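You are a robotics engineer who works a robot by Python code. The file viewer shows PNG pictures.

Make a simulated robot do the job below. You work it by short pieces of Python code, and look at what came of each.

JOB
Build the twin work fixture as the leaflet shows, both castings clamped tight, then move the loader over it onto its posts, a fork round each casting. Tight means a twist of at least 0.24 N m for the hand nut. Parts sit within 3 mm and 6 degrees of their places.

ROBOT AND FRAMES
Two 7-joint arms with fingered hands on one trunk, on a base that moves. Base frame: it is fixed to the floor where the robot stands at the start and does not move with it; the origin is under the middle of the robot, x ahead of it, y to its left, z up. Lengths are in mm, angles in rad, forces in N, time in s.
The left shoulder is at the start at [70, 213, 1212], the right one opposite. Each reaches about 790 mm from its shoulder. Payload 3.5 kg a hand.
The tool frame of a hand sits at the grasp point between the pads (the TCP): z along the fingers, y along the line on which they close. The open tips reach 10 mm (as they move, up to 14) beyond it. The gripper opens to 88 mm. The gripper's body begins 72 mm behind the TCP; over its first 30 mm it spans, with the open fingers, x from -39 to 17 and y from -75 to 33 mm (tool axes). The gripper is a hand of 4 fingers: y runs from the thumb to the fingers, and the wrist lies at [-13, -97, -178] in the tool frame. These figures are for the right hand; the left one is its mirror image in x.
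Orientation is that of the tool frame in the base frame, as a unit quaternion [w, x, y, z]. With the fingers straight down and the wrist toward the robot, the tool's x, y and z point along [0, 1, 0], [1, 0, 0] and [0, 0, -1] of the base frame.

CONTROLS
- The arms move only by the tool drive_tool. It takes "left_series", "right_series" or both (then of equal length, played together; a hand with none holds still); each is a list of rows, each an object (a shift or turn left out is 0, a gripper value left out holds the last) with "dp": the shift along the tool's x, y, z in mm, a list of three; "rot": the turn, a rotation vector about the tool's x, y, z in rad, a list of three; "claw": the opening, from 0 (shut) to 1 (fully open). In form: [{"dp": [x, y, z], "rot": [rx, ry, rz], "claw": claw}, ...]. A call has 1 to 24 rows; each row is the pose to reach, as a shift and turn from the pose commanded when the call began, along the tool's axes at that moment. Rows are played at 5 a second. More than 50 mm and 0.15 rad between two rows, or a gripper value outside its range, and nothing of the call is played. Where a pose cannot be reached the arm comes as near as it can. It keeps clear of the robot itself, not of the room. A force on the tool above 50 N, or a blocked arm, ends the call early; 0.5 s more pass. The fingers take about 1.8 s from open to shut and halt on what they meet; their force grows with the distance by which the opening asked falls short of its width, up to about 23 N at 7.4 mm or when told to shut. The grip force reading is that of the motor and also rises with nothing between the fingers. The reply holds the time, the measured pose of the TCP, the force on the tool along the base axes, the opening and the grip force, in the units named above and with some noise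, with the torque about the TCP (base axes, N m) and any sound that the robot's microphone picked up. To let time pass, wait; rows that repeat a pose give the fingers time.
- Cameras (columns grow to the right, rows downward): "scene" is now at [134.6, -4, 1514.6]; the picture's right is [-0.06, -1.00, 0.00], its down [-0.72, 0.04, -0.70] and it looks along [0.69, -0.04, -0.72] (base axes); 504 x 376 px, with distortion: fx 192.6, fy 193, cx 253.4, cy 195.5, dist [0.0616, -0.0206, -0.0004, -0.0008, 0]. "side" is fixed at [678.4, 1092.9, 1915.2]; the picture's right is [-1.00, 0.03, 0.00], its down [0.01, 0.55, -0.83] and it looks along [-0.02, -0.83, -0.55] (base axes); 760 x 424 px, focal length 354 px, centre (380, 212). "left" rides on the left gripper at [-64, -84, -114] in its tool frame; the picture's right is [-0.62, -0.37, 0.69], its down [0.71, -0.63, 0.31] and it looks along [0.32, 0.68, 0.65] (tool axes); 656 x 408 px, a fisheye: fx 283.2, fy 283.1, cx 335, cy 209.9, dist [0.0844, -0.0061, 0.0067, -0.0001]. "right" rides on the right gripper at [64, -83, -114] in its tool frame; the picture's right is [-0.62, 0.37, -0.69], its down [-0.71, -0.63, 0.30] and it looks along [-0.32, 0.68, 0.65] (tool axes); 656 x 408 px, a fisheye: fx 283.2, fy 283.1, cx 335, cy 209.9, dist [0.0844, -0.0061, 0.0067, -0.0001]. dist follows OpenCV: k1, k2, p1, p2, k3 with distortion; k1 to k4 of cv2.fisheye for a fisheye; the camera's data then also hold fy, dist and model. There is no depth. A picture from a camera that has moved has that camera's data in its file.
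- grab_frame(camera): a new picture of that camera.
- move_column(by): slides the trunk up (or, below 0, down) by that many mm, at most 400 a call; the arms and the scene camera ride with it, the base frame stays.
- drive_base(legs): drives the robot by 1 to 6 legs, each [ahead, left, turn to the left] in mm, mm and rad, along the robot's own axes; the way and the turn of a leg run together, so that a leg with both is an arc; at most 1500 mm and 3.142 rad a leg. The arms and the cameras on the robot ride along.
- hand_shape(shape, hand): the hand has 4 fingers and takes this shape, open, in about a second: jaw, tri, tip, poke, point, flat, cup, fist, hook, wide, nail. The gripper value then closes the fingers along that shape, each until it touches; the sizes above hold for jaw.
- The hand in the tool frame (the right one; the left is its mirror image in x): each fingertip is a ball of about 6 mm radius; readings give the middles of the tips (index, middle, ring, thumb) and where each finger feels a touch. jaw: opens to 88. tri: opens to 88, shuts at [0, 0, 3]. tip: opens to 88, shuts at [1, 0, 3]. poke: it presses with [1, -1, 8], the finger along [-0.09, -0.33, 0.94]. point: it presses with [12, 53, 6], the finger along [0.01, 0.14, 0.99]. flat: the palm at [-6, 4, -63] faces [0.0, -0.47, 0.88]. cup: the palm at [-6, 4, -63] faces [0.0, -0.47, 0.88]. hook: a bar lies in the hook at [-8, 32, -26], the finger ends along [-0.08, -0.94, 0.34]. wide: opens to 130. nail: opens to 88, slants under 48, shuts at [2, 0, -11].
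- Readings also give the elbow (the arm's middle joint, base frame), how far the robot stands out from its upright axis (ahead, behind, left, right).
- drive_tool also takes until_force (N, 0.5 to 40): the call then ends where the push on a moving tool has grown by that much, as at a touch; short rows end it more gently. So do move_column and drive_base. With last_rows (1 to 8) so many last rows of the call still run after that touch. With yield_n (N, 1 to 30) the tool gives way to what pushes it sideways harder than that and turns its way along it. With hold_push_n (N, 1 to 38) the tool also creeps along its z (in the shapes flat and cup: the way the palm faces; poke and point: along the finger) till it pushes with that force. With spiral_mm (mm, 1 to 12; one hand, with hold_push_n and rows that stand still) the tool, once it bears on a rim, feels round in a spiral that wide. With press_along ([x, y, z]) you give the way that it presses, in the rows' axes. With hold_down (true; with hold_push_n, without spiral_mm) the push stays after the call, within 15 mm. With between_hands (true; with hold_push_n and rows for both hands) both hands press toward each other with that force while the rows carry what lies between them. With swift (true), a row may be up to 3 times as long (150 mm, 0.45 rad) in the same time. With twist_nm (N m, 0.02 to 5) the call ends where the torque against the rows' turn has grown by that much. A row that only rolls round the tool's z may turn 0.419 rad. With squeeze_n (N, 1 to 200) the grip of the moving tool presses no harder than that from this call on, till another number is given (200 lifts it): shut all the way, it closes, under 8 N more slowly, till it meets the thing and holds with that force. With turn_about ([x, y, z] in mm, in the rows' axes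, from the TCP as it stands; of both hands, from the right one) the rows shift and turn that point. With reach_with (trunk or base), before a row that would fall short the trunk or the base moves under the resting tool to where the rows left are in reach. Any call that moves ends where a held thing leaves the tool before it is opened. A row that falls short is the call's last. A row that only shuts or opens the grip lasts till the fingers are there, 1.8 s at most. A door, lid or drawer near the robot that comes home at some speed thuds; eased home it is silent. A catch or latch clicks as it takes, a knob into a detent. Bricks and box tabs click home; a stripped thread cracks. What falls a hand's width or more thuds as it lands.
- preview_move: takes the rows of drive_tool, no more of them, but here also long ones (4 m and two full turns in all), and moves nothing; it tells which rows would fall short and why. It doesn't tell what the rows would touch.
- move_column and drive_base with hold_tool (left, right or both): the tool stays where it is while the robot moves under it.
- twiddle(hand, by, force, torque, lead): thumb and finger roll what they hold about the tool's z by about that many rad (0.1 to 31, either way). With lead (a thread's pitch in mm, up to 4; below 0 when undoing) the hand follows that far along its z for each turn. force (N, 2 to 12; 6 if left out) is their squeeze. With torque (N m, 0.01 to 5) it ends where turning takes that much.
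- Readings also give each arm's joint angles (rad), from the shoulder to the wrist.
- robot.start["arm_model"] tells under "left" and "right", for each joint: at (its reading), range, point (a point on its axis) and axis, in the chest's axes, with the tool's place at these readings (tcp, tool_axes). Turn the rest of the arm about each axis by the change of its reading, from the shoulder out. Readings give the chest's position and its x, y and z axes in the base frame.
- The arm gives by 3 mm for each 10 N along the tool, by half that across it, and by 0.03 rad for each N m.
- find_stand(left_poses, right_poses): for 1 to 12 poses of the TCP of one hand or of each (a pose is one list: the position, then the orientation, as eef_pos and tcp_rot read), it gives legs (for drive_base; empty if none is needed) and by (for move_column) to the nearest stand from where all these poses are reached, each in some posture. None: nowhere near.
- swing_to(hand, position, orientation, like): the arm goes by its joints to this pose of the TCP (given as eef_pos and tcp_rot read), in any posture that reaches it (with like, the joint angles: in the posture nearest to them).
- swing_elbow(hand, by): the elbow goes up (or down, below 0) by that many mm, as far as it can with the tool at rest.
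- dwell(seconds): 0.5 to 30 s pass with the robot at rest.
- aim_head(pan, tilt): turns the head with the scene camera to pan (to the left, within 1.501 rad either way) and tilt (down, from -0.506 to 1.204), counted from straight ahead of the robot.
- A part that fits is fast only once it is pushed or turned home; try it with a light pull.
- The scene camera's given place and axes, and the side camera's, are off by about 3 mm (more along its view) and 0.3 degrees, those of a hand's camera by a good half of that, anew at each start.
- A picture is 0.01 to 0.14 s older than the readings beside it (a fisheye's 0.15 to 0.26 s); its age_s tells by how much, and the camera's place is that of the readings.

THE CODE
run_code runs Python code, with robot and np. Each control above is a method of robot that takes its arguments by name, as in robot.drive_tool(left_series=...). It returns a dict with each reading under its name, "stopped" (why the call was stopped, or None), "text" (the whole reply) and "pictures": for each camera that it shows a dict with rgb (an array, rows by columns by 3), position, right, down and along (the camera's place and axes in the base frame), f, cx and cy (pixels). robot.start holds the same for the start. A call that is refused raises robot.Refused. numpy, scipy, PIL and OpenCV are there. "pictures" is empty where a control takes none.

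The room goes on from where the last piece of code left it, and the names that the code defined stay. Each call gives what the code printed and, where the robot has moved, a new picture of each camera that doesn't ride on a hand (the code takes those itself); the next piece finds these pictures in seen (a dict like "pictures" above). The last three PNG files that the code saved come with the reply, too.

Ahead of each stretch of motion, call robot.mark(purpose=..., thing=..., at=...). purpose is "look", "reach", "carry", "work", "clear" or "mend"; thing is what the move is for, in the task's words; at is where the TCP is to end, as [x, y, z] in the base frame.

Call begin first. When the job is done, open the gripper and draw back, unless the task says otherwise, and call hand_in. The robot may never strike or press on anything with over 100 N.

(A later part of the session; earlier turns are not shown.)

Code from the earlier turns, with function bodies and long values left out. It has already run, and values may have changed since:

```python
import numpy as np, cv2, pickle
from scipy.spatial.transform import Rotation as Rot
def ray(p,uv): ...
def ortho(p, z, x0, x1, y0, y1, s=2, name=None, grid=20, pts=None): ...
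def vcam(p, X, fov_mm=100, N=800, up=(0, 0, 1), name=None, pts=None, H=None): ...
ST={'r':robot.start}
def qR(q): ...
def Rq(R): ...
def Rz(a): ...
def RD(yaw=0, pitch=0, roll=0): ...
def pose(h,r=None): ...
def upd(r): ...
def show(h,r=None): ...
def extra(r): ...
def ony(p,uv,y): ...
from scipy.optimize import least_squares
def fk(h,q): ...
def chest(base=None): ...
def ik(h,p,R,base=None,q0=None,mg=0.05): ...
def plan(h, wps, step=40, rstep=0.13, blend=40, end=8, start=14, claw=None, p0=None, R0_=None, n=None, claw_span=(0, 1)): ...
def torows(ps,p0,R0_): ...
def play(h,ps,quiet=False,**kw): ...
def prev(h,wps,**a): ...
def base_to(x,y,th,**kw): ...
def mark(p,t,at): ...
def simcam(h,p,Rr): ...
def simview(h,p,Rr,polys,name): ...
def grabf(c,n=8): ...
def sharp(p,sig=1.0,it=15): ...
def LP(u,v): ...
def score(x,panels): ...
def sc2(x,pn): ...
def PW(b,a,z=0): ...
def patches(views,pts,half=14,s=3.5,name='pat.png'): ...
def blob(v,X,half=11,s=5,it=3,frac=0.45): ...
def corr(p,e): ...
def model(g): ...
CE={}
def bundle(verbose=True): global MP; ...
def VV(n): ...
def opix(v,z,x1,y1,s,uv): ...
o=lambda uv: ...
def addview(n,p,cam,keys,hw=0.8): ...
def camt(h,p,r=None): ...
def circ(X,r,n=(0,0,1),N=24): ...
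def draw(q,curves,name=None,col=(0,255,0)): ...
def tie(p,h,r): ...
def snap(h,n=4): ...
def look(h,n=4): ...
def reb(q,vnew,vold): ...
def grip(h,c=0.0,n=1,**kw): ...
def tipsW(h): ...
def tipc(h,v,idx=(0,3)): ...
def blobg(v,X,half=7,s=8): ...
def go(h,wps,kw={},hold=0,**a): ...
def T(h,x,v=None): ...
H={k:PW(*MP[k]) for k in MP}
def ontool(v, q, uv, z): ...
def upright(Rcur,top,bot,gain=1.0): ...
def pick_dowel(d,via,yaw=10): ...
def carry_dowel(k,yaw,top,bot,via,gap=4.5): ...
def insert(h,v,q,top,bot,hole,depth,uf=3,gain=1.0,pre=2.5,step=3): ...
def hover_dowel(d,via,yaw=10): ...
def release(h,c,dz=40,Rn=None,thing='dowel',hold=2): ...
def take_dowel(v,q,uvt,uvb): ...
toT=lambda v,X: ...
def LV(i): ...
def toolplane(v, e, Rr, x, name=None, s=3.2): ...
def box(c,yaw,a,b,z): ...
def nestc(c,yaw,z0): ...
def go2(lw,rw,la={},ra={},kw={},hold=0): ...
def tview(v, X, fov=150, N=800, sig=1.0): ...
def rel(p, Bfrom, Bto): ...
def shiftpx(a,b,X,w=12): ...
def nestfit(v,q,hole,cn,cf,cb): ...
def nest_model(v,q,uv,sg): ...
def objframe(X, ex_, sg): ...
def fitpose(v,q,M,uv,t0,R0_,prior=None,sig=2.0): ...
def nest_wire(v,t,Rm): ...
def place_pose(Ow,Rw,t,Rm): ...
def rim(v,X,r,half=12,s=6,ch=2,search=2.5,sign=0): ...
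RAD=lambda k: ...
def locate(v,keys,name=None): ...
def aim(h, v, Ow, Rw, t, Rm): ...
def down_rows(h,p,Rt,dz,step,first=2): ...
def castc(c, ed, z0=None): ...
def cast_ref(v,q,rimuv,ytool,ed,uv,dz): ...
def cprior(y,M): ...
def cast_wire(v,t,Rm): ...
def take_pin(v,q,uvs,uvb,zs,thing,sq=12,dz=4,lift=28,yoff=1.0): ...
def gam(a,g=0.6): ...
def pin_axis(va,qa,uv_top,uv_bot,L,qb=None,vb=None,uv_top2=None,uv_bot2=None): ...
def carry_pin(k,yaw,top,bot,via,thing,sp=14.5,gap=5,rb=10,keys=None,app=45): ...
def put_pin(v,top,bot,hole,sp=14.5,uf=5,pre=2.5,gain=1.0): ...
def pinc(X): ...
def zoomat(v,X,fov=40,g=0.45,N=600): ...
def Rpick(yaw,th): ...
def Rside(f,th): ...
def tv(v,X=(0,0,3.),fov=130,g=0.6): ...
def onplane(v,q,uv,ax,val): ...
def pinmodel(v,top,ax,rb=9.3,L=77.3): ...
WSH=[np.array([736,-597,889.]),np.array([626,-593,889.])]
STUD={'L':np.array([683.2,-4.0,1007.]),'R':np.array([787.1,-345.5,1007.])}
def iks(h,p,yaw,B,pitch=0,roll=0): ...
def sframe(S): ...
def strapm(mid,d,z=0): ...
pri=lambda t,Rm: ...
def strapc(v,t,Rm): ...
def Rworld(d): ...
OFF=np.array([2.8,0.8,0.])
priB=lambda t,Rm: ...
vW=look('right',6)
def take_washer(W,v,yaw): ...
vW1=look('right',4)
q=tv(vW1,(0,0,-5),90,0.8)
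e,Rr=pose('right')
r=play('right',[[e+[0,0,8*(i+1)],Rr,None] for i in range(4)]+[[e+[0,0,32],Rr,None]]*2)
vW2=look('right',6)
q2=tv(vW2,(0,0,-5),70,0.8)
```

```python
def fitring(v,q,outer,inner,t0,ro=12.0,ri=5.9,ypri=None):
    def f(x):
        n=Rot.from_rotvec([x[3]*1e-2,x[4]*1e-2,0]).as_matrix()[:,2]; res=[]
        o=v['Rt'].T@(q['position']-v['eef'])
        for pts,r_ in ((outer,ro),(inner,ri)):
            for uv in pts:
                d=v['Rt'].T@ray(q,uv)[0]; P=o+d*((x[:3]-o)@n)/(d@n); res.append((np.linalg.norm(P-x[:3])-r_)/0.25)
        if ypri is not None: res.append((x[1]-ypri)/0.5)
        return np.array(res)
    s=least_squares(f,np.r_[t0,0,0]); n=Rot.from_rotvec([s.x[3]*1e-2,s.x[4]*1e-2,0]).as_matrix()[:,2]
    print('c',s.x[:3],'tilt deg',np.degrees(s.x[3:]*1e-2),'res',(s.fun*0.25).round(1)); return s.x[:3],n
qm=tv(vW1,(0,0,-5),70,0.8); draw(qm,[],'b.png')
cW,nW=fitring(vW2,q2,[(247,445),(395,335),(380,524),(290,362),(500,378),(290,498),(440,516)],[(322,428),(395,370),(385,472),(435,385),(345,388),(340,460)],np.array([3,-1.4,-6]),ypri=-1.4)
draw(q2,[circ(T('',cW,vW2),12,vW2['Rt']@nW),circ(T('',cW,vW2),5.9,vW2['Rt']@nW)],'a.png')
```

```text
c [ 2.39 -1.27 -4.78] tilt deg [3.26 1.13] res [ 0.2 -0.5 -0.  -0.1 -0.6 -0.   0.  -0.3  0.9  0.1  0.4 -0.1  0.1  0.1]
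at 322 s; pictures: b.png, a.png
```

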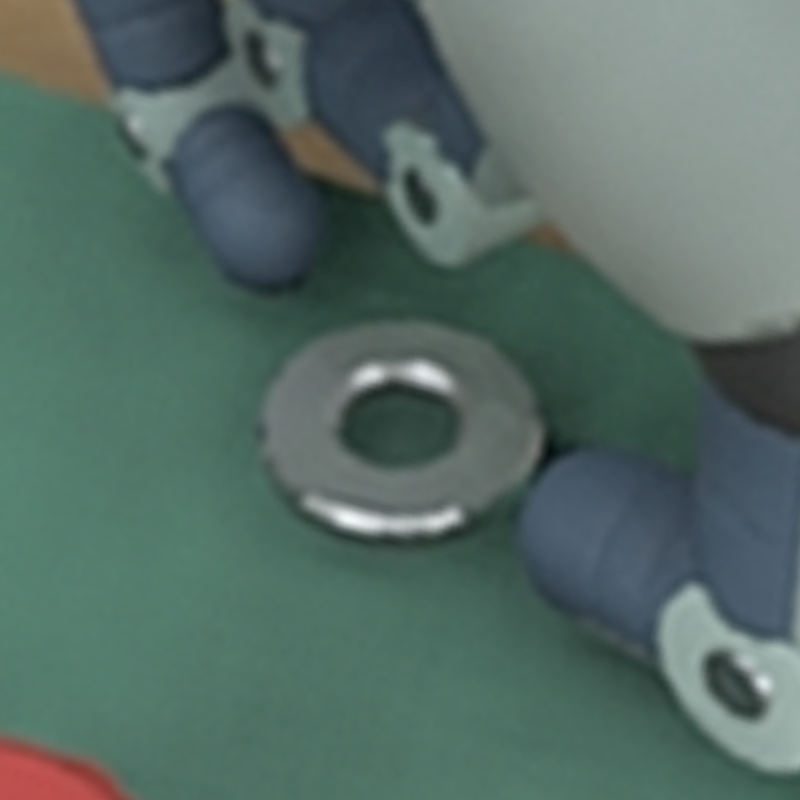

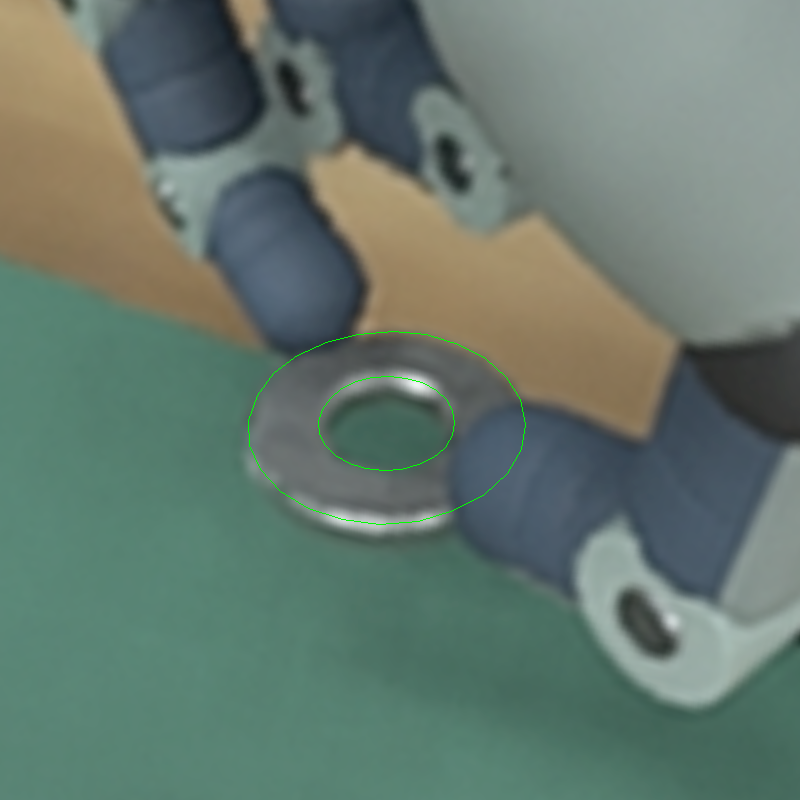

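```python
Rw_=RD(75); cb=cW+[0,0,2.4]
p=STUD['R']+[0,0,6]-Rw_@cb+OFF
r=go('right',[(np.array([750,-540,1010.]),None),(p+[-5,-40,30],Rw_),(p+[0,0,12],Rw_),(p,Rw_)],hold=2,step=40,end=5,blend=25)
vS=look('right',6); vS2=locate(locate(vS,'B3 F3 H3 F2'),'B3 F3 H3 F2 F1'); print(vS2['eef']-vS['eef'],T('',cb,vS2))
q=tv(vS2,(0,0,5),70,0.8); draw(q,[circ(T('',cW,vS2),12),circ(T('',cW,vS2),5.9),circ(STUD['R'],4.8),circ(STUD['R']-[0,0,17],5.8)],'a.png'); draw(q,[],'b.png')
```

```text
right t 325.6 pos [ 792.1 -345.8 1010.7] yaw 74.8 z [0.0, 0.0, -1.0] F [0.7, -0.9, -0.3] M [-0.01, 0.0, -0.01] w 17.4 gf 5.2 stop None
  > right_touch: [[5.5, 10.7, -5.1], -, -, [3.8, -12.8, -4.8]]
  > right joints allow a turn about the tool's z of: [4.712, -2.269]
locate [-2.26 -0.31  0.91 -0.27  0.64  0.35] res mm [('B3', [-0.0, -0.1]), ('F3', [0.2, 0.0]), ('H3', [-1.2, -0.7]), ('F2', [-0.0, 0.2])]
locate [-0.08  0.16  0.06 -0.71 -0.17  0.1 ] res mm [('B3', [-0.0, -0.1]), ('F3', [0.1, 0.0]), ('H3', [-1.3, -0.7]), ('F2', [-0.0, 0.1]), ('F1', [-0.0, 0.3])]
[-2.42 -0.23  0.86] [ 787.04 -346.63 1013.94]
at 326 s; pictures: scene, side, a.png, b.png
```

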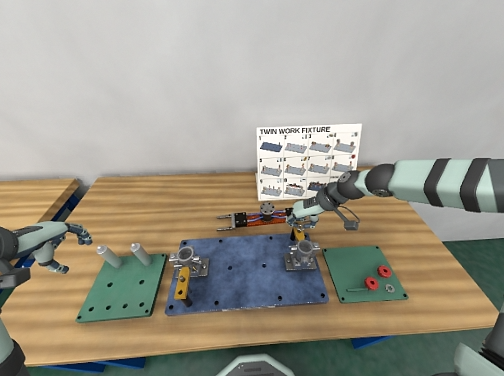

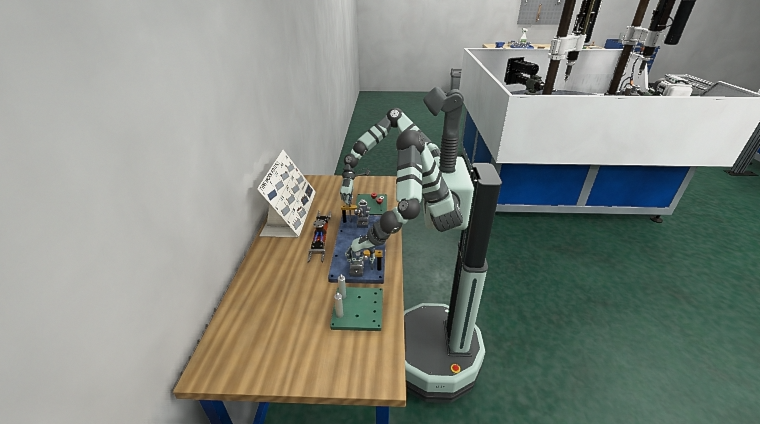

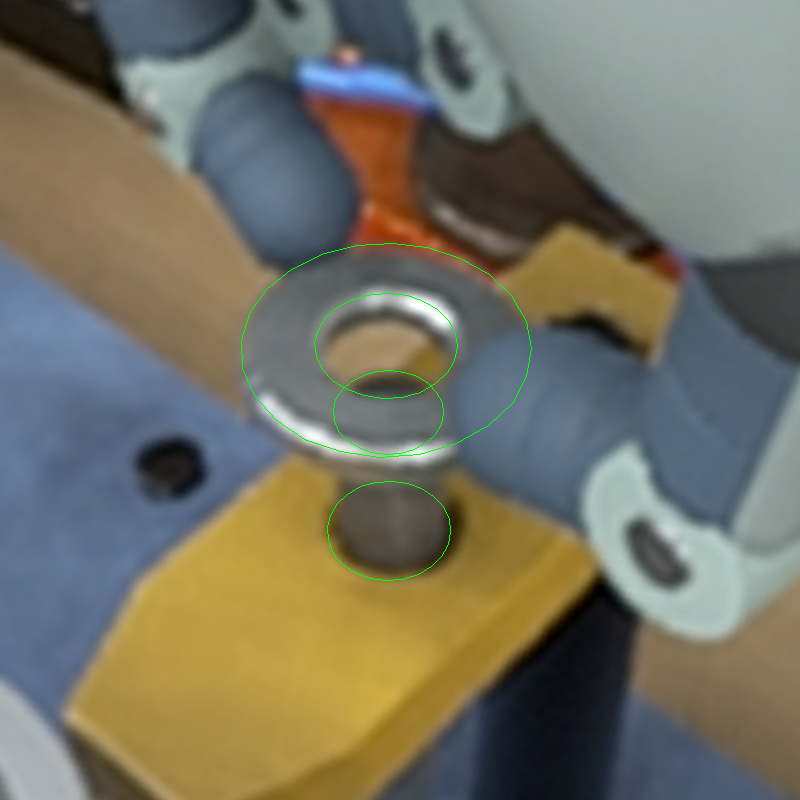

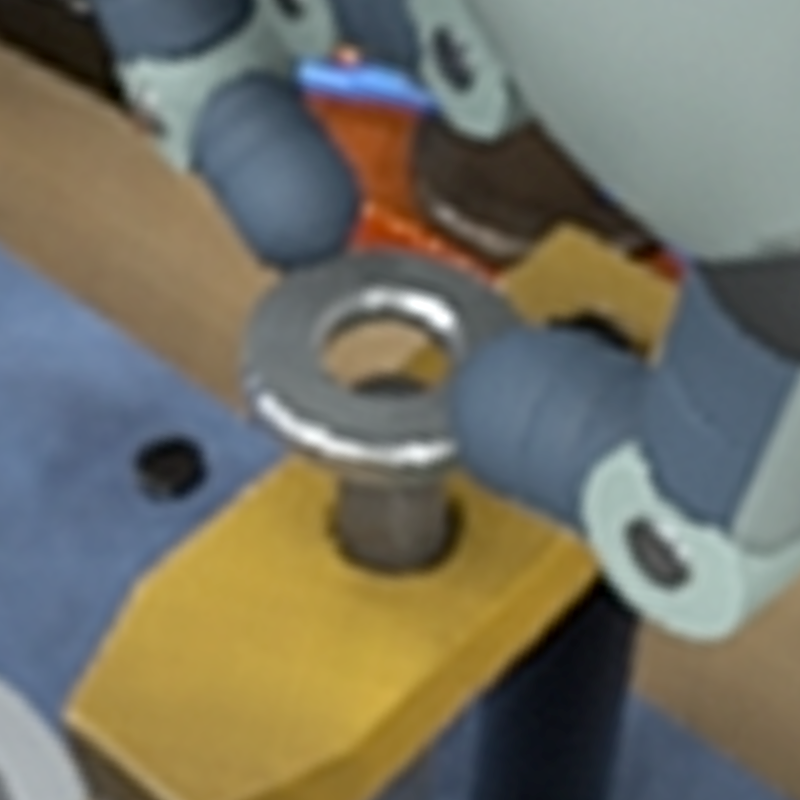

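```python
e,Rr=pose('right'); p=e+[0.9,0.1,0]
ps=[[p-[0,0,dz],Rr,None] for dz in (2,3.5,5,6.5,8,10,12.5,15,17.5,20,22,23.5)]
r=play('right',ps,until_force=2.2)
vS3=look('right',6); print(ST['r']['right_eef_pos'][2]-e[2])
q=tv(vS3,(0,0,-2),70,0.8); draw(q,[],'a.png')
```

```text
right t 328.6 pos [ 792.9 -345.5  990. ] yaw 74.8 z [0.0, 0.0, -1.0] F [0.0, -0.3, 0.5] M [-0.01, -0.01, 0.02] w 18.1 gf 5.4 stop stopped in row 12 (right hand): the force on the tool changed by as much as was asked; the commanded pose now lies on the row's line, as far along as the tool got
  > right_touch: [[3.9, 11.0, -4.3], -, -, [5.0, -12.3, -7.1]]
  > right joints allow a turn about the tool's z of: [5.236, -2.269]
  > stopped in row 12 (right hand): the force on the tool changed by as much as was asked; the commanded pose now lies on the row's line, as far along as the tool got
-20.700000000000045
at 329 s; pictures: scene, side, a.png
```

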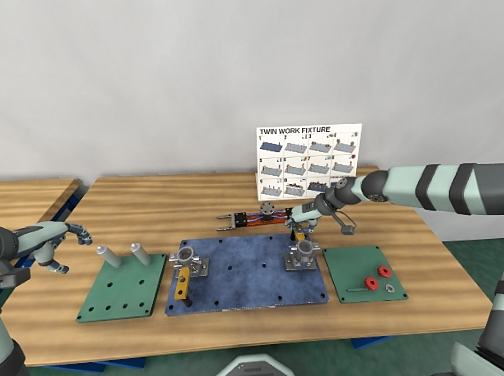

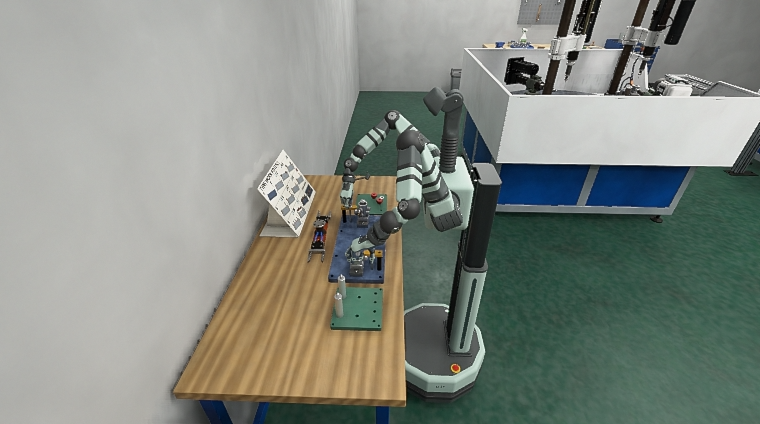

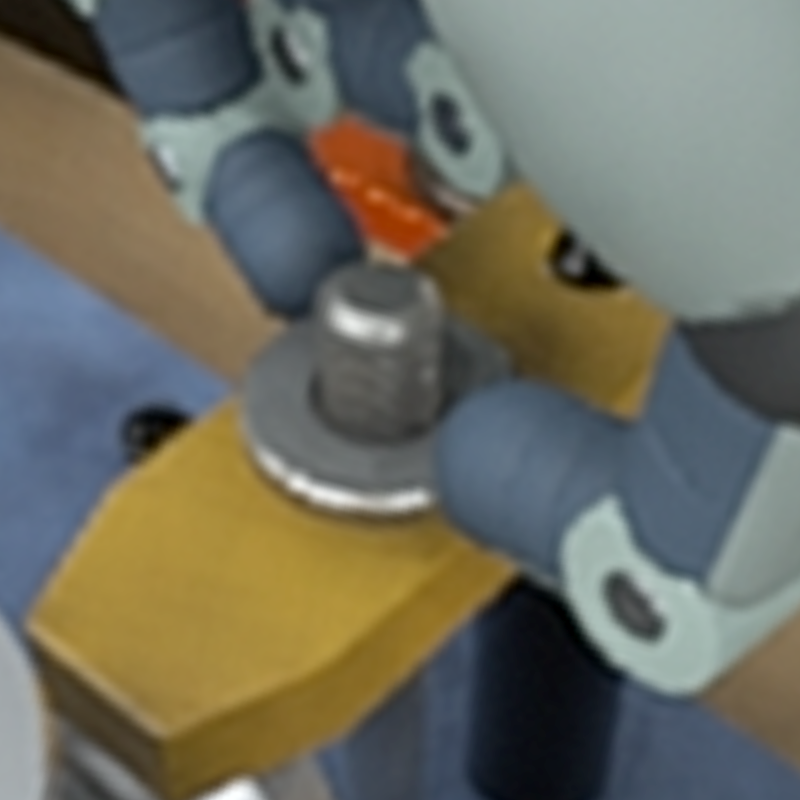

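```python
e,Rr=pose('right')
mark('clear','washer',e+[0,0,35]); grip('right',34/88,1)
W2=WSH[1]+OFF; 
wps=[(e+[0,0,40],None),(np.array([770,-420,1040.]),RD(40)),(np.array([680,-540,990.]),RD(-25)),(W2+[0,0,60],RD(-58)),(W2+[0,0,32],RD(-58))]
mark('reach','washer',WSH[1])
r=go('right',wps,hold=2,blend=22,rstep=0.148)
vW=look('right',6)
ortho(sharp(vW,0.8,8),890.5,580,680,-640,-540,8,'b.png',10)
sc=corr(grabf('scene',4),CE['scene']); draw(vcam(sharp(sc,0.8,8),STUD['R']-[0,0,17],140,600),[],'a.png')
```

```text
right t 330.0 pos [ 792.8 -345.5  990.1] yaw 74.8 z [0.0, 0.0, -1.0] F [-0.2, 0.5, -0.3] M [-0.03, -0.01, 0.0] w 33.5 gf 0.0 stop None
  > right joints allow a turn about the tool's z of: [5.236, -2.269]
  tips [[1.2, 23.0, -9.3], [-7.0, -3.1, -39.8], [-21.4, -6.7, -47.4], [0.7, -24.0, -11.3]]
right t 334.7 pos [ 630.3 -592.7  921.1] yaw -58.0 z [0.002, 0.001, -1.0] F [-0.3, 0.2, -0.3] M [-0.02, -0.01, 0.04] w 33.5 gf 0.1 stop None
  > right joints allow a turn about the tool's z of: [3.491, 0.0]
at 335 s; pictures: scene, side, b.png, a.png
```

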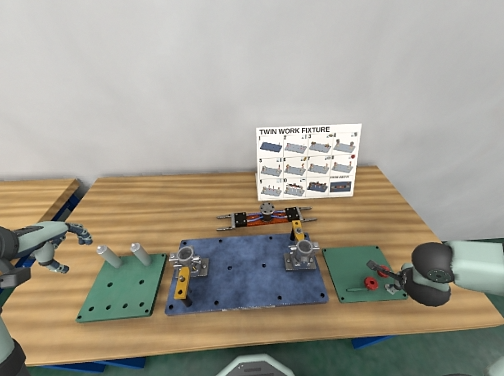

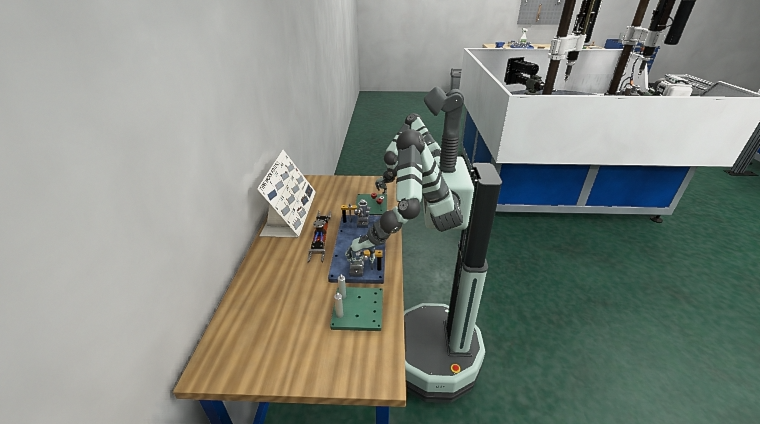

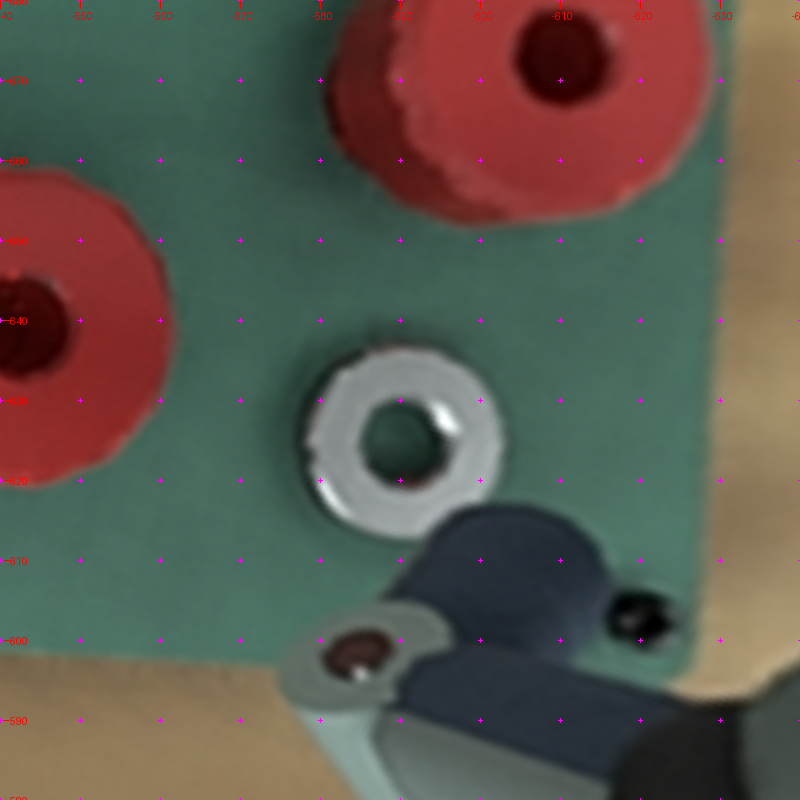

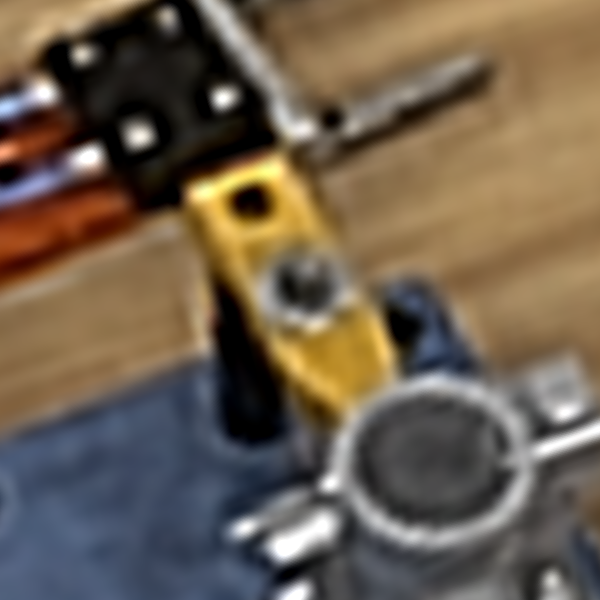

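```python
r=take_washer(np.array([624.9,-590.6]),vW,-58)
vW1=look('right',4); q=tv(vW1,(0,0,-5),70,0.8); draw(q,[circ(T('',np.array([1.8,-1,-6.3]),vW1),12)],'a.png')
```

```text
right t 337.4 pos [ 625.1 -593.   884.2] yaw -58.0 z [0.002, 0.001, -1.0] F [0.0, 0.0, 1.1] M [-0.02, 0.01, 0.0] w 33.8 gf 0.0 stop stopped in row 8 (right hand): the force on the tool changed by as much as was asked; the commanded pose now lies on the row's line, as far along as the tool got
  > right_touch: [[3.3, 19.5, -3.7], -, -, -]
  > right joints allow a turn about the tool's z of: [3.491, 0.0]
  > stopped in row 8 (right hand): the force on the tool changed by as much as was asked; the commanded pose now lies on the row's line, as far along as the tool got
[[0.9, 23.0, -11.3], [-7.0, -3.1, -39.8], [-21.4, -6.7, -47.4], [0.7, -24.0, -11.3]] [[3.3, 19.5, -3.7], None, None, None]
at 337 s; pictures: scene, side, a.png
```

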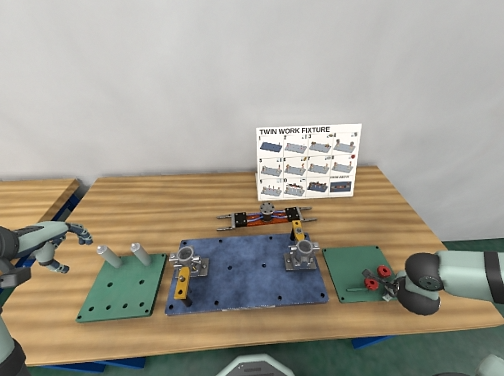

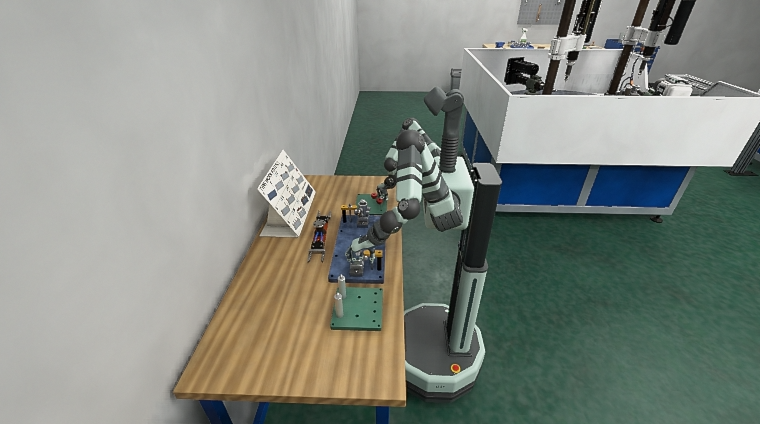

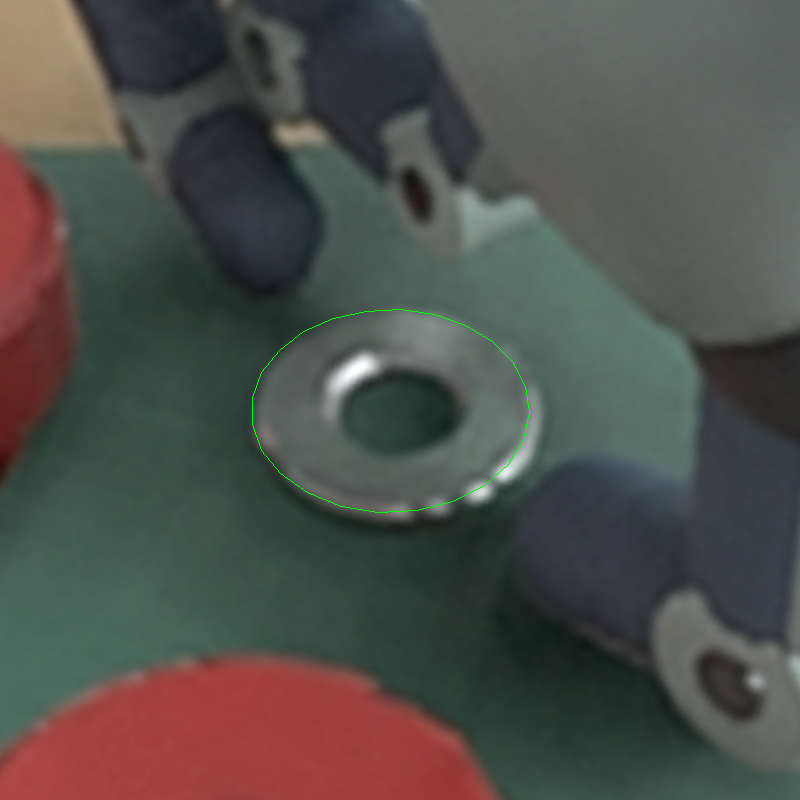

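```python
r=grip('right',0.0,2,squeeze_n=5,hold_push_n=3)
e,Rr=pose('right'); mark('carry','washer',STUD['L']+[0,0,-18])
r=play('right',[[e+[0,0,8*(i+1)],Rr,None] for i in range(4)]+[[e+[0,0,32],Rr,None]]); print(r['right_fingertips'])
vW2=look('right',6); q2=tv(vW2,(0,0,-5),70,0.8); draw(q2,[circ(T('',cW,vW2),12),circ(T('',cW,vW2),5.9)],'a.png')
```

```text
right t 339.3 pos [ 623.2 -592.3  884.5] yaw -57.8 z [0.002, 0.001, -1.0] F [-0.4, 0.5, 3.4] M [0.03, 0.01, -0.02] w 18.4 gf 4.6 stop None
  > right_touch: [[2.0, 11.3, -6.1], -, -, [1.9, -11.8, -6.3]]
  > right joints allow a turn about the tool's z of: [3.491, 0.0]
  tips [[1.3, 13.6, -11.0], [-6.9, -3.1, -46.8], [-20.7, -4.5, -53.3], [2.5, -17.5, -12.3]]
right t 340.5 pos [ 626.  -592.3  914.5] yaw -57.8 z [0.001, 0.002, -1.0] F [0.7, -0.4, 0.1] M [0.03, -0.03, 0.02] w 17.9 gf 5.1 stop None
  > right_touch: [[1.7, 11.1, -6.3], -, -, [0.7, -12.3, -5.7]]
  > right joints allow a turn about the tool's z of: [3.491, 0.0]
[[1.3, 13.6, -11.0], [-6.9, -3.1, -46.8], [-20.7, -4.5, -53.3], [1.3, -17.2, -10.6]]
at 341 s; pictures: scene, side, a.png
```

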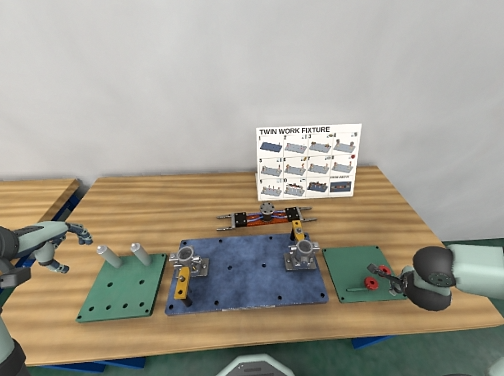

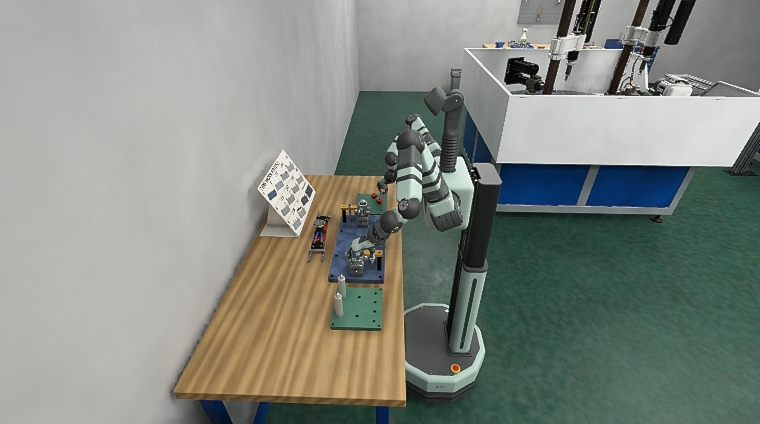

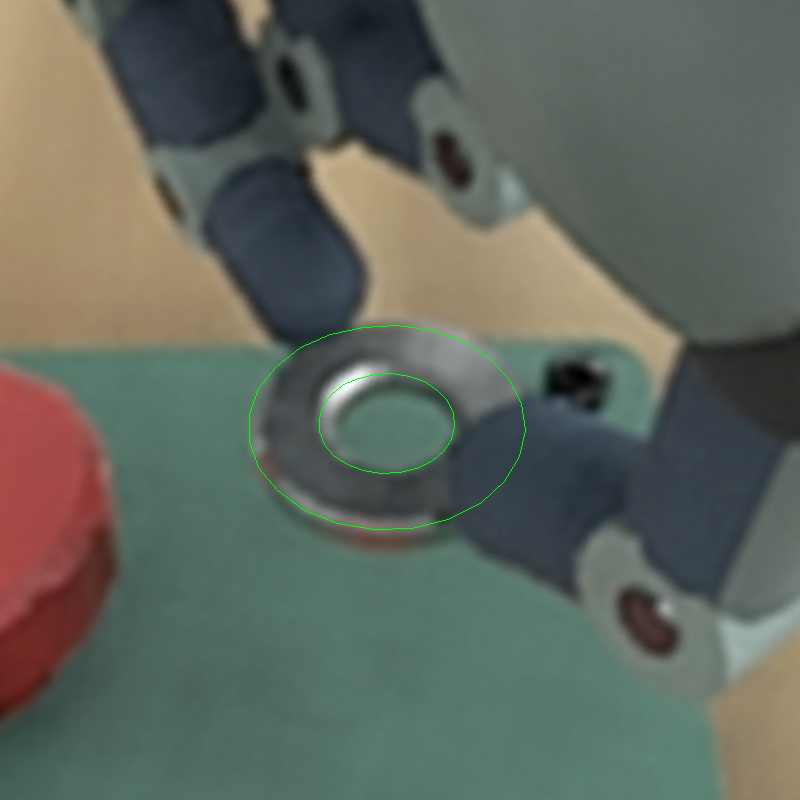

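```python
cW2=onplane(vW2,q2,(393,421),1,-1.3); print(cW2)
Rw_=RD(70); cb=cW2+[0,0,2.4]
p=STUD['L']+[0,0,6]-Rw_@cb+[2.4,-0.3,0]
r=go('right',[(np.array([632,-570,1000.]),RD(-40)),(np.array([650,-400,1050.]),RD(5)),(p+[-8,-70,30],RD(62)),(p+[0,0,12],Rw_),(p,Rw_)],hold=2,step=48,end=5,blend=25,rstep=0.148)
vS=look('right',6); vS2=locate(locate(vS,'F0 F1'),'F0 F1'); print(vS2['eef']-vS['eef'],T('',cb,vS2))
q=tv(vS2,(0,0,5),70,0.8); draw(q,[circ(T('',cW2,vS2),12),circ(T('',cW2,vS2),5.9),circ(STUD['L'],4.8),circ(STUD['L']-[0,0,17],5.8),circ(H['K0']+[0.5,0,88],4.5)],'a.png'); draw(q,[],'b.png')
vl=look('left',6); qL=vcam(sharp(vl,0.8,8),STUD['L']+[0,0,-5],70,800); qL['rgb']=gam(qL['rgb'],0.7); draw(qL,[circ(T('',cW2,vS2),12),circ(STUD['L'],4.8),circ(H['K0']+[0.5,0,88],4.5)],'c.png')
```

```text
[ 1.74 -1.3  -4.54]
right t 341.8 pos [ 629.4 -582.8  953.9] yaw -49.5 z [-0.004, -0.001, -1.0] F [-0.4, -0.4, -0.6] M [0.01, -0.01, -0.01] w 17.9 gf 5.3 stop None
  > right_touch: [[0.8, 10.9, -6.4], -, -, [0.5, -11.7, -6.4]]
  > right hand out of reach, approached as far as the arm can: row 3 (row 3: joint 1, 4 at its end (1 is at the shoulder); short by 32.0 mm and 0.105 rad)
  > right joints allow a turn about the tool's z of: [3.491, 0.0]
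locate [ 0.67  0.7   0.75 -0.22 -0.24 -0.39] res mm [('F0', [19.5, -581.6]), ('F1', [30.0, -562.9])]
locate [ 0.68  0.7   0.75 -0.22 -0.24 -0.39] res mm [('F0', [20.3, -582.3]), ('F1', [31.0, -565.5])]
[1.32 1.34 1.56] [ 631.21 -579.34  957.6 ]
at 342 s; pictures: scene, side, a.png, b.png, c.png
```

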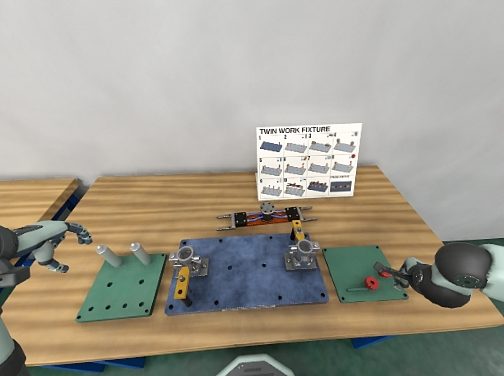

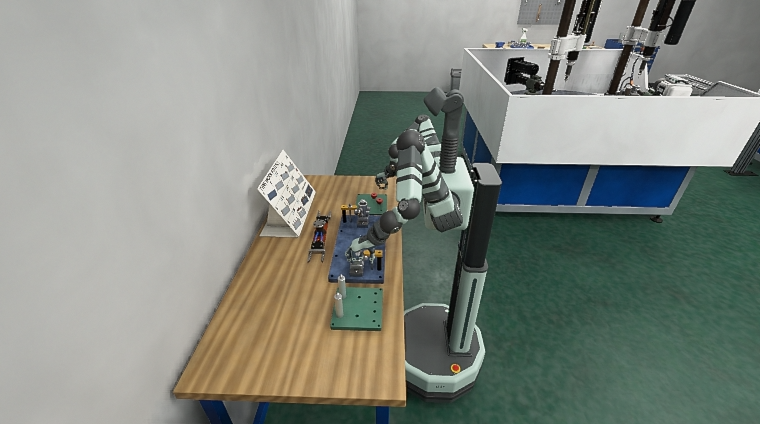

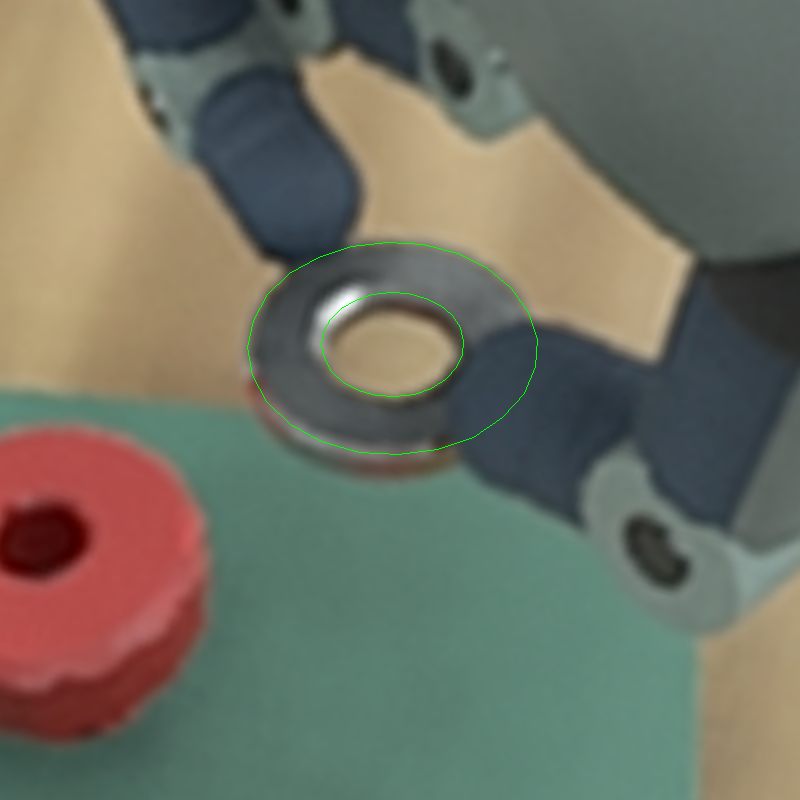

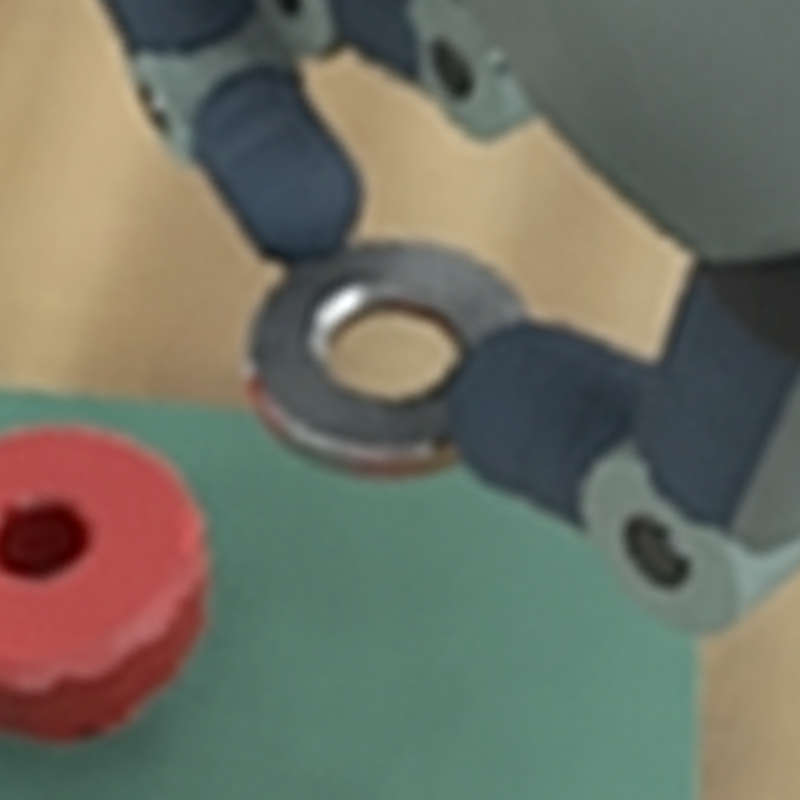

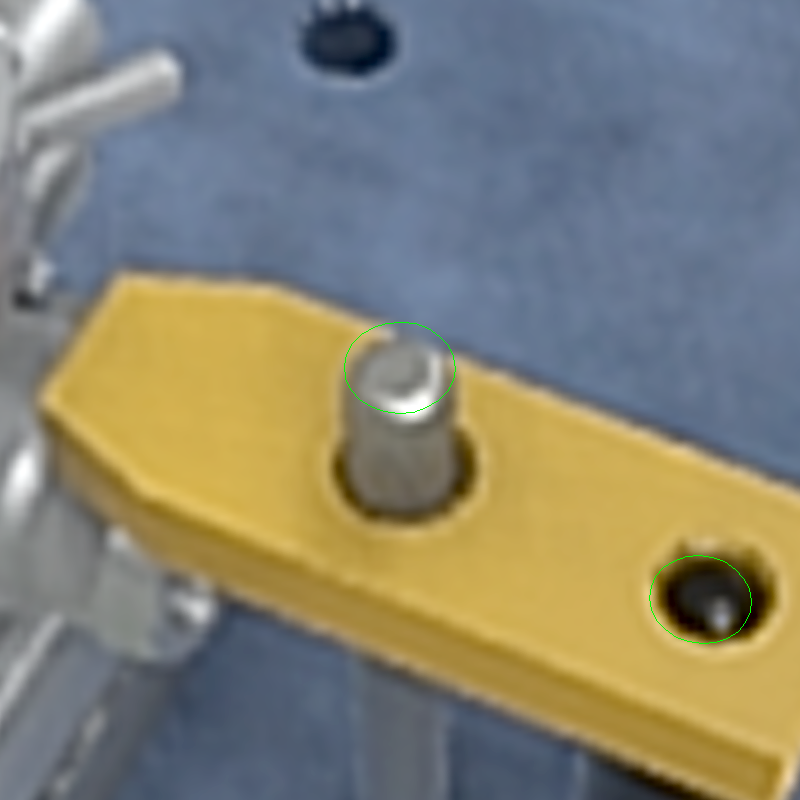

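```python
def prv(h,wps,**a):
    ps=plan(h,wps,**a); e,Rr=pose(h); idx=np.unique(np.linspace(0,len(ps)-1,min(24,len(ps))).round().astype(int))
    rows=[{'dp':(Rr.T@(ps[i][0]-e)).tolist(),'rot':Rot.from_matrix(Rr.T@ps[i][1]).as_rotvec().tolist()} for i in idx]
    t=robot.preview_move(**{h+'_series':rows})['text']; ok='every row is in reach' in t
    print(len(ps),t.split('\n')[0] if ok else t); return ok
wps=[(np.array([690,-565,1000.]),RD(-25)),(np.array([705,-420,1055.]),RD(20)),(p+[-3,-70,30],RD(62)),(p+[0,0,12],Rw_),(p,Rw_)]
kw=dict(step=48,end=5,blend=25,rstep=0.148)
if prv('right',wps,**kw):
    r=go('right',wps,hold=2,**kw)
    vS=look('right',6); vS2=locate(locate(vS,'F0 F1'),'F0 F1'); print(vS2['eef']-vS['eef'],T('',cb,vS2))
    q=tv(vS2,(0,0,5),70,0.8); draw(q,[circ(T('',cW2,vS2),12),circ(T('',cW2,vS2),5.9),circ(STUD['L'],4.8),circ(STUD['L']-[0,0,17],5.8),circ(H['K0']+[0.5,0,88],4.5)],'a.png'); draw(q,[],'b.png')
    vl=look('left',6); qL=vcam(sharp(vl,0.8,8),STUD['L']+[0,0,-5],70,800); qL['rgb']=gam(qL['rgb'],0.7); draw(qL,[circ(T('',cW2,vS2),12),circ(STUD['L'],4.8),circ(H['K0']+[0.5,0,88],4.5)],'c.png')
```

```text
22 every row is in reach
right t 345.0 pos [ 702.4 -356.8 1052.3] yaw 27.3 z [-0.004, 0.0, -1.0] F [0.1, 0.6, -0.1] M [-0.01, -0.02, 0.0] w 16.6 gf 2.4 stop None
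  > right_touch: [[3.0, 10.7, -4.7], -, -, [2.3, -13.1, -4.5]]
  > right hand out of reach, approached as far as the arm can: row 12 (row 12: joint 4 at its end (1 is at the shoulder); short by 35.0 mm and 0.07 rad)
  > right joints allow a turn about the tool's z of: [0.0, -2.618]
locate [-0.82  0.06  0.45  1.08  0.42 -0.36] res mm [('F0', [-1.6, -0.9]), ('F1', [1.4, 0.3])]
locate [-0.65 -0.32  0.31  0.9   0.34 -0.43] res mm [('F0', [-1.4, -1.6]), ('F1', [0.9, 0.7])]
[-1.57 -0.11  0.64] [ 698.89 -355.96 1055.1 ]
at 345 s; pictures: scene, side, a.png, b.png, c.png
```

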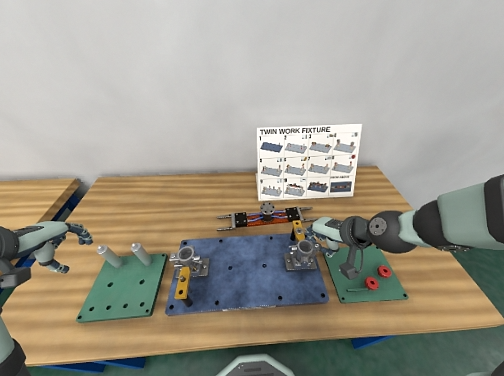

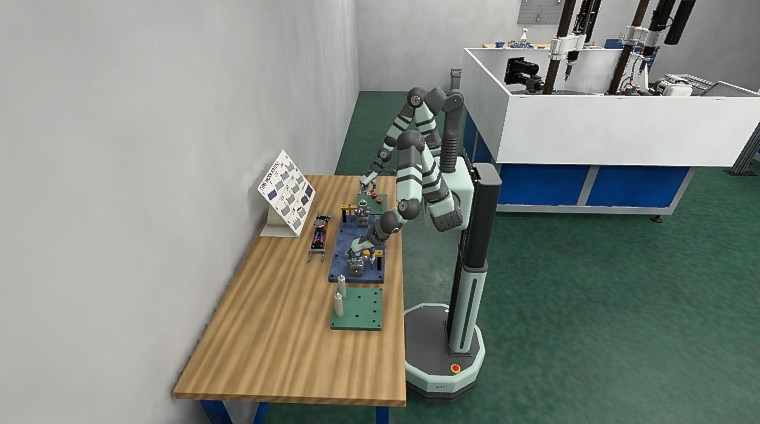

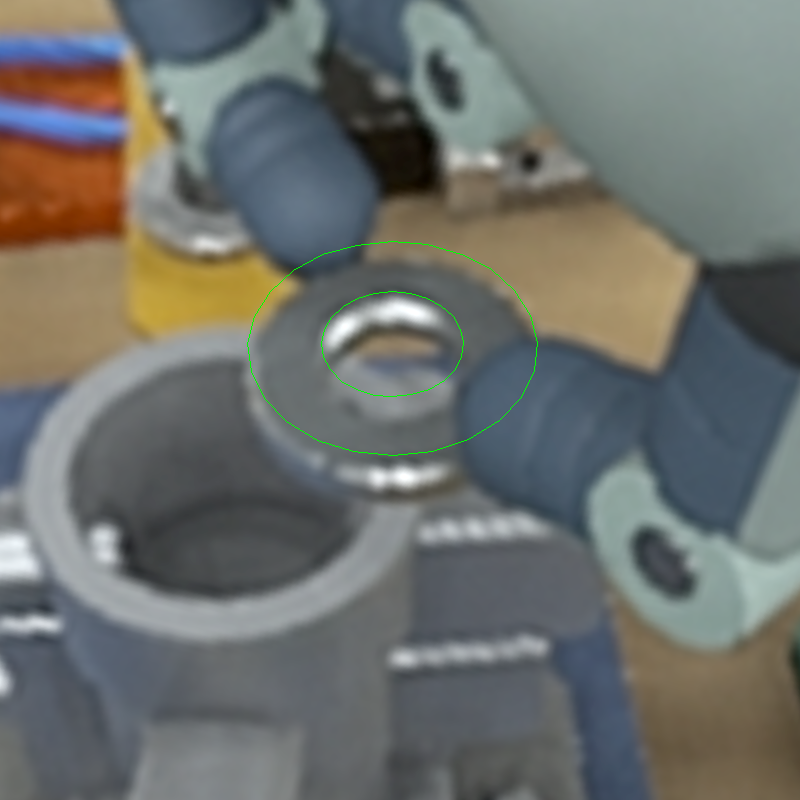

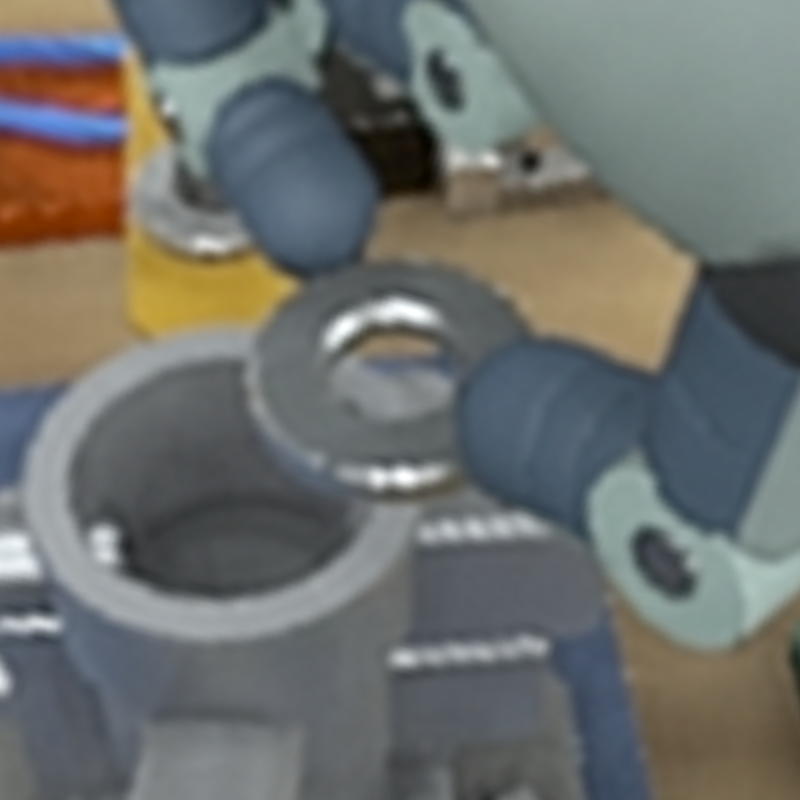

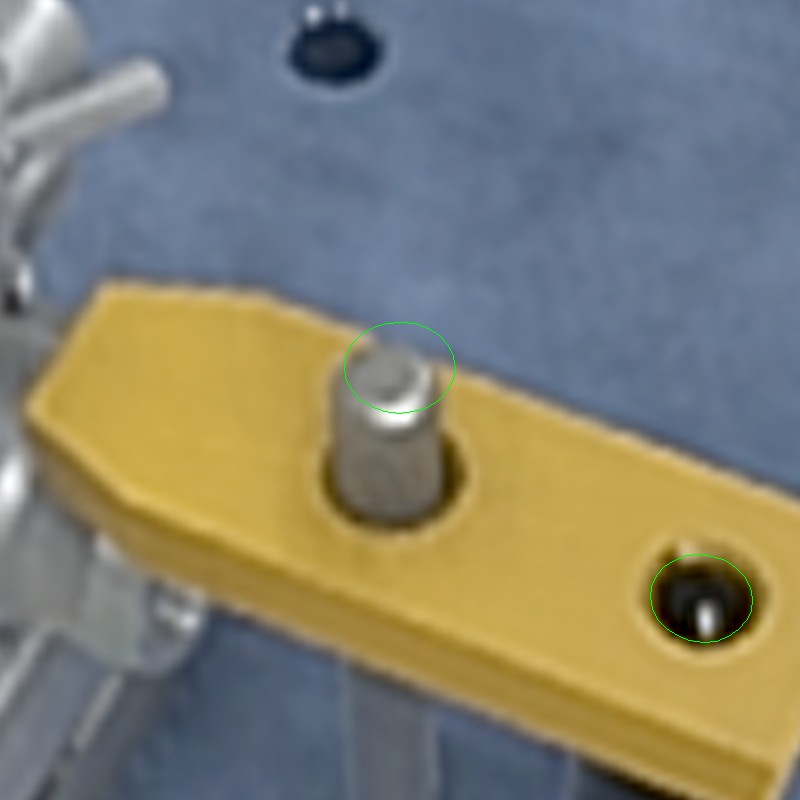

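```python
print(ST['r']['right_fingertips'],ST['r']['right_joint angles'])
cW2=onplane(vS2,q,(390,363),1,-1.3); print(cW2); cb=cW2+[0,0,2.4]
p=STUD['L']+[0,0,6]-Rw_@cb+[2.4,-0.3,0]
wps=[(np.array([709,-325,1044.]),RD(42)),(np.array([716,-220,1036.]),RD(58)),(p+[3,-50,20],RD(68)),(p+[0,0,10],Rw_),(p,Rw_)]
kw=dict(step=36,end=5,blend=20,rstep=0.1)
for w_,R_ in wps[:3]: print(ik('right',w_,R_,tuple(ST['r']['robot x, y, heading']))[0])
if prv('right',wps,**kw):
    r=go('right',wps,hold=2,**kw)
    vS=look('right',6); vS2=locate(locate(vS,'F0 F1'),'F0 F1'); print(vS2['eef']-vS['eef'],T('',cb,vS2))
    q=tv(vS2,(0,0,5),70,0.8); draw(q,[circ(T('',cW2,vS2),12),circ(T('',cW2,vS2),5.9),circ(STUD['L'],4.8),circ(STUD['L']-[0,0,17],5.8),circ(H['K0']+[0.5,0,88],4.5)],'a.png'); draw(q,[],'b.png')
    vl=look('left',6); qL=vcam(sharp(vl,0.8,8),STUD['L']+[0,0,-5],70,800); qL['rgb']=gam(qL['rgb'],0.7); draw(qL,[circ(T('',cW2,vS2),12),circ(STUD['L'],4.8),circ(H['K0']+[0.5,0,88],4.5)],'c.png')
```

```text
[[1.7, 13.1, -9.7], [-6.7, -3.5, -44.5], [-21.4, -5.2, -51.4], [1.3, -17.2, -10.6]] [2.908, 0.122, -0.216, 2.513, -0.379, 0.096, -0.74]
[ 2.03 -1.3  -2.28]
[ 2.78  0.13 -0.12  2.4  -0.44  0.02 -0.89]
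[ 2.68 -0.07  0.14  2.27 -0.5   0.01 -0.82]
[ 2.67 -0.35  0.57  2.02 -0.36  0.01 -0.49]
15 every row is in reach
right t 348.5 pos [ 686.2   -5.2 1013. ] yaw 70.3 z [-0.002, 0.0, -1.0] F [0.1, -0.1, 0.2] M [0.0, 0.02, -0.02] w 17.7 gf 3.0 stop None
  > right_touch: [[2.2, 11.3, -5.4], -, -, [2.2, -12.6, -7.1]]
  > right joints allow a turn about the tool's z of: [0.0, -1.222]
locate [-1.81  0.53  0.04  0.51  0.65 -0.46] res mm [('F0', [-0.1, -0.1]), ('F1', [0.2, 0.0])]
locate [-0.05  0.    0.06  0.12  0.02 -0.48] res mm [('F0', [-0.1, -0.0]), ('F1', [0.1, 0.0])]
[-1.88  0.52  0.08] [ 681.97   -5.22 1012.97]
at 349 s; pictures: scene, side, a.png, b.png, c.png
```

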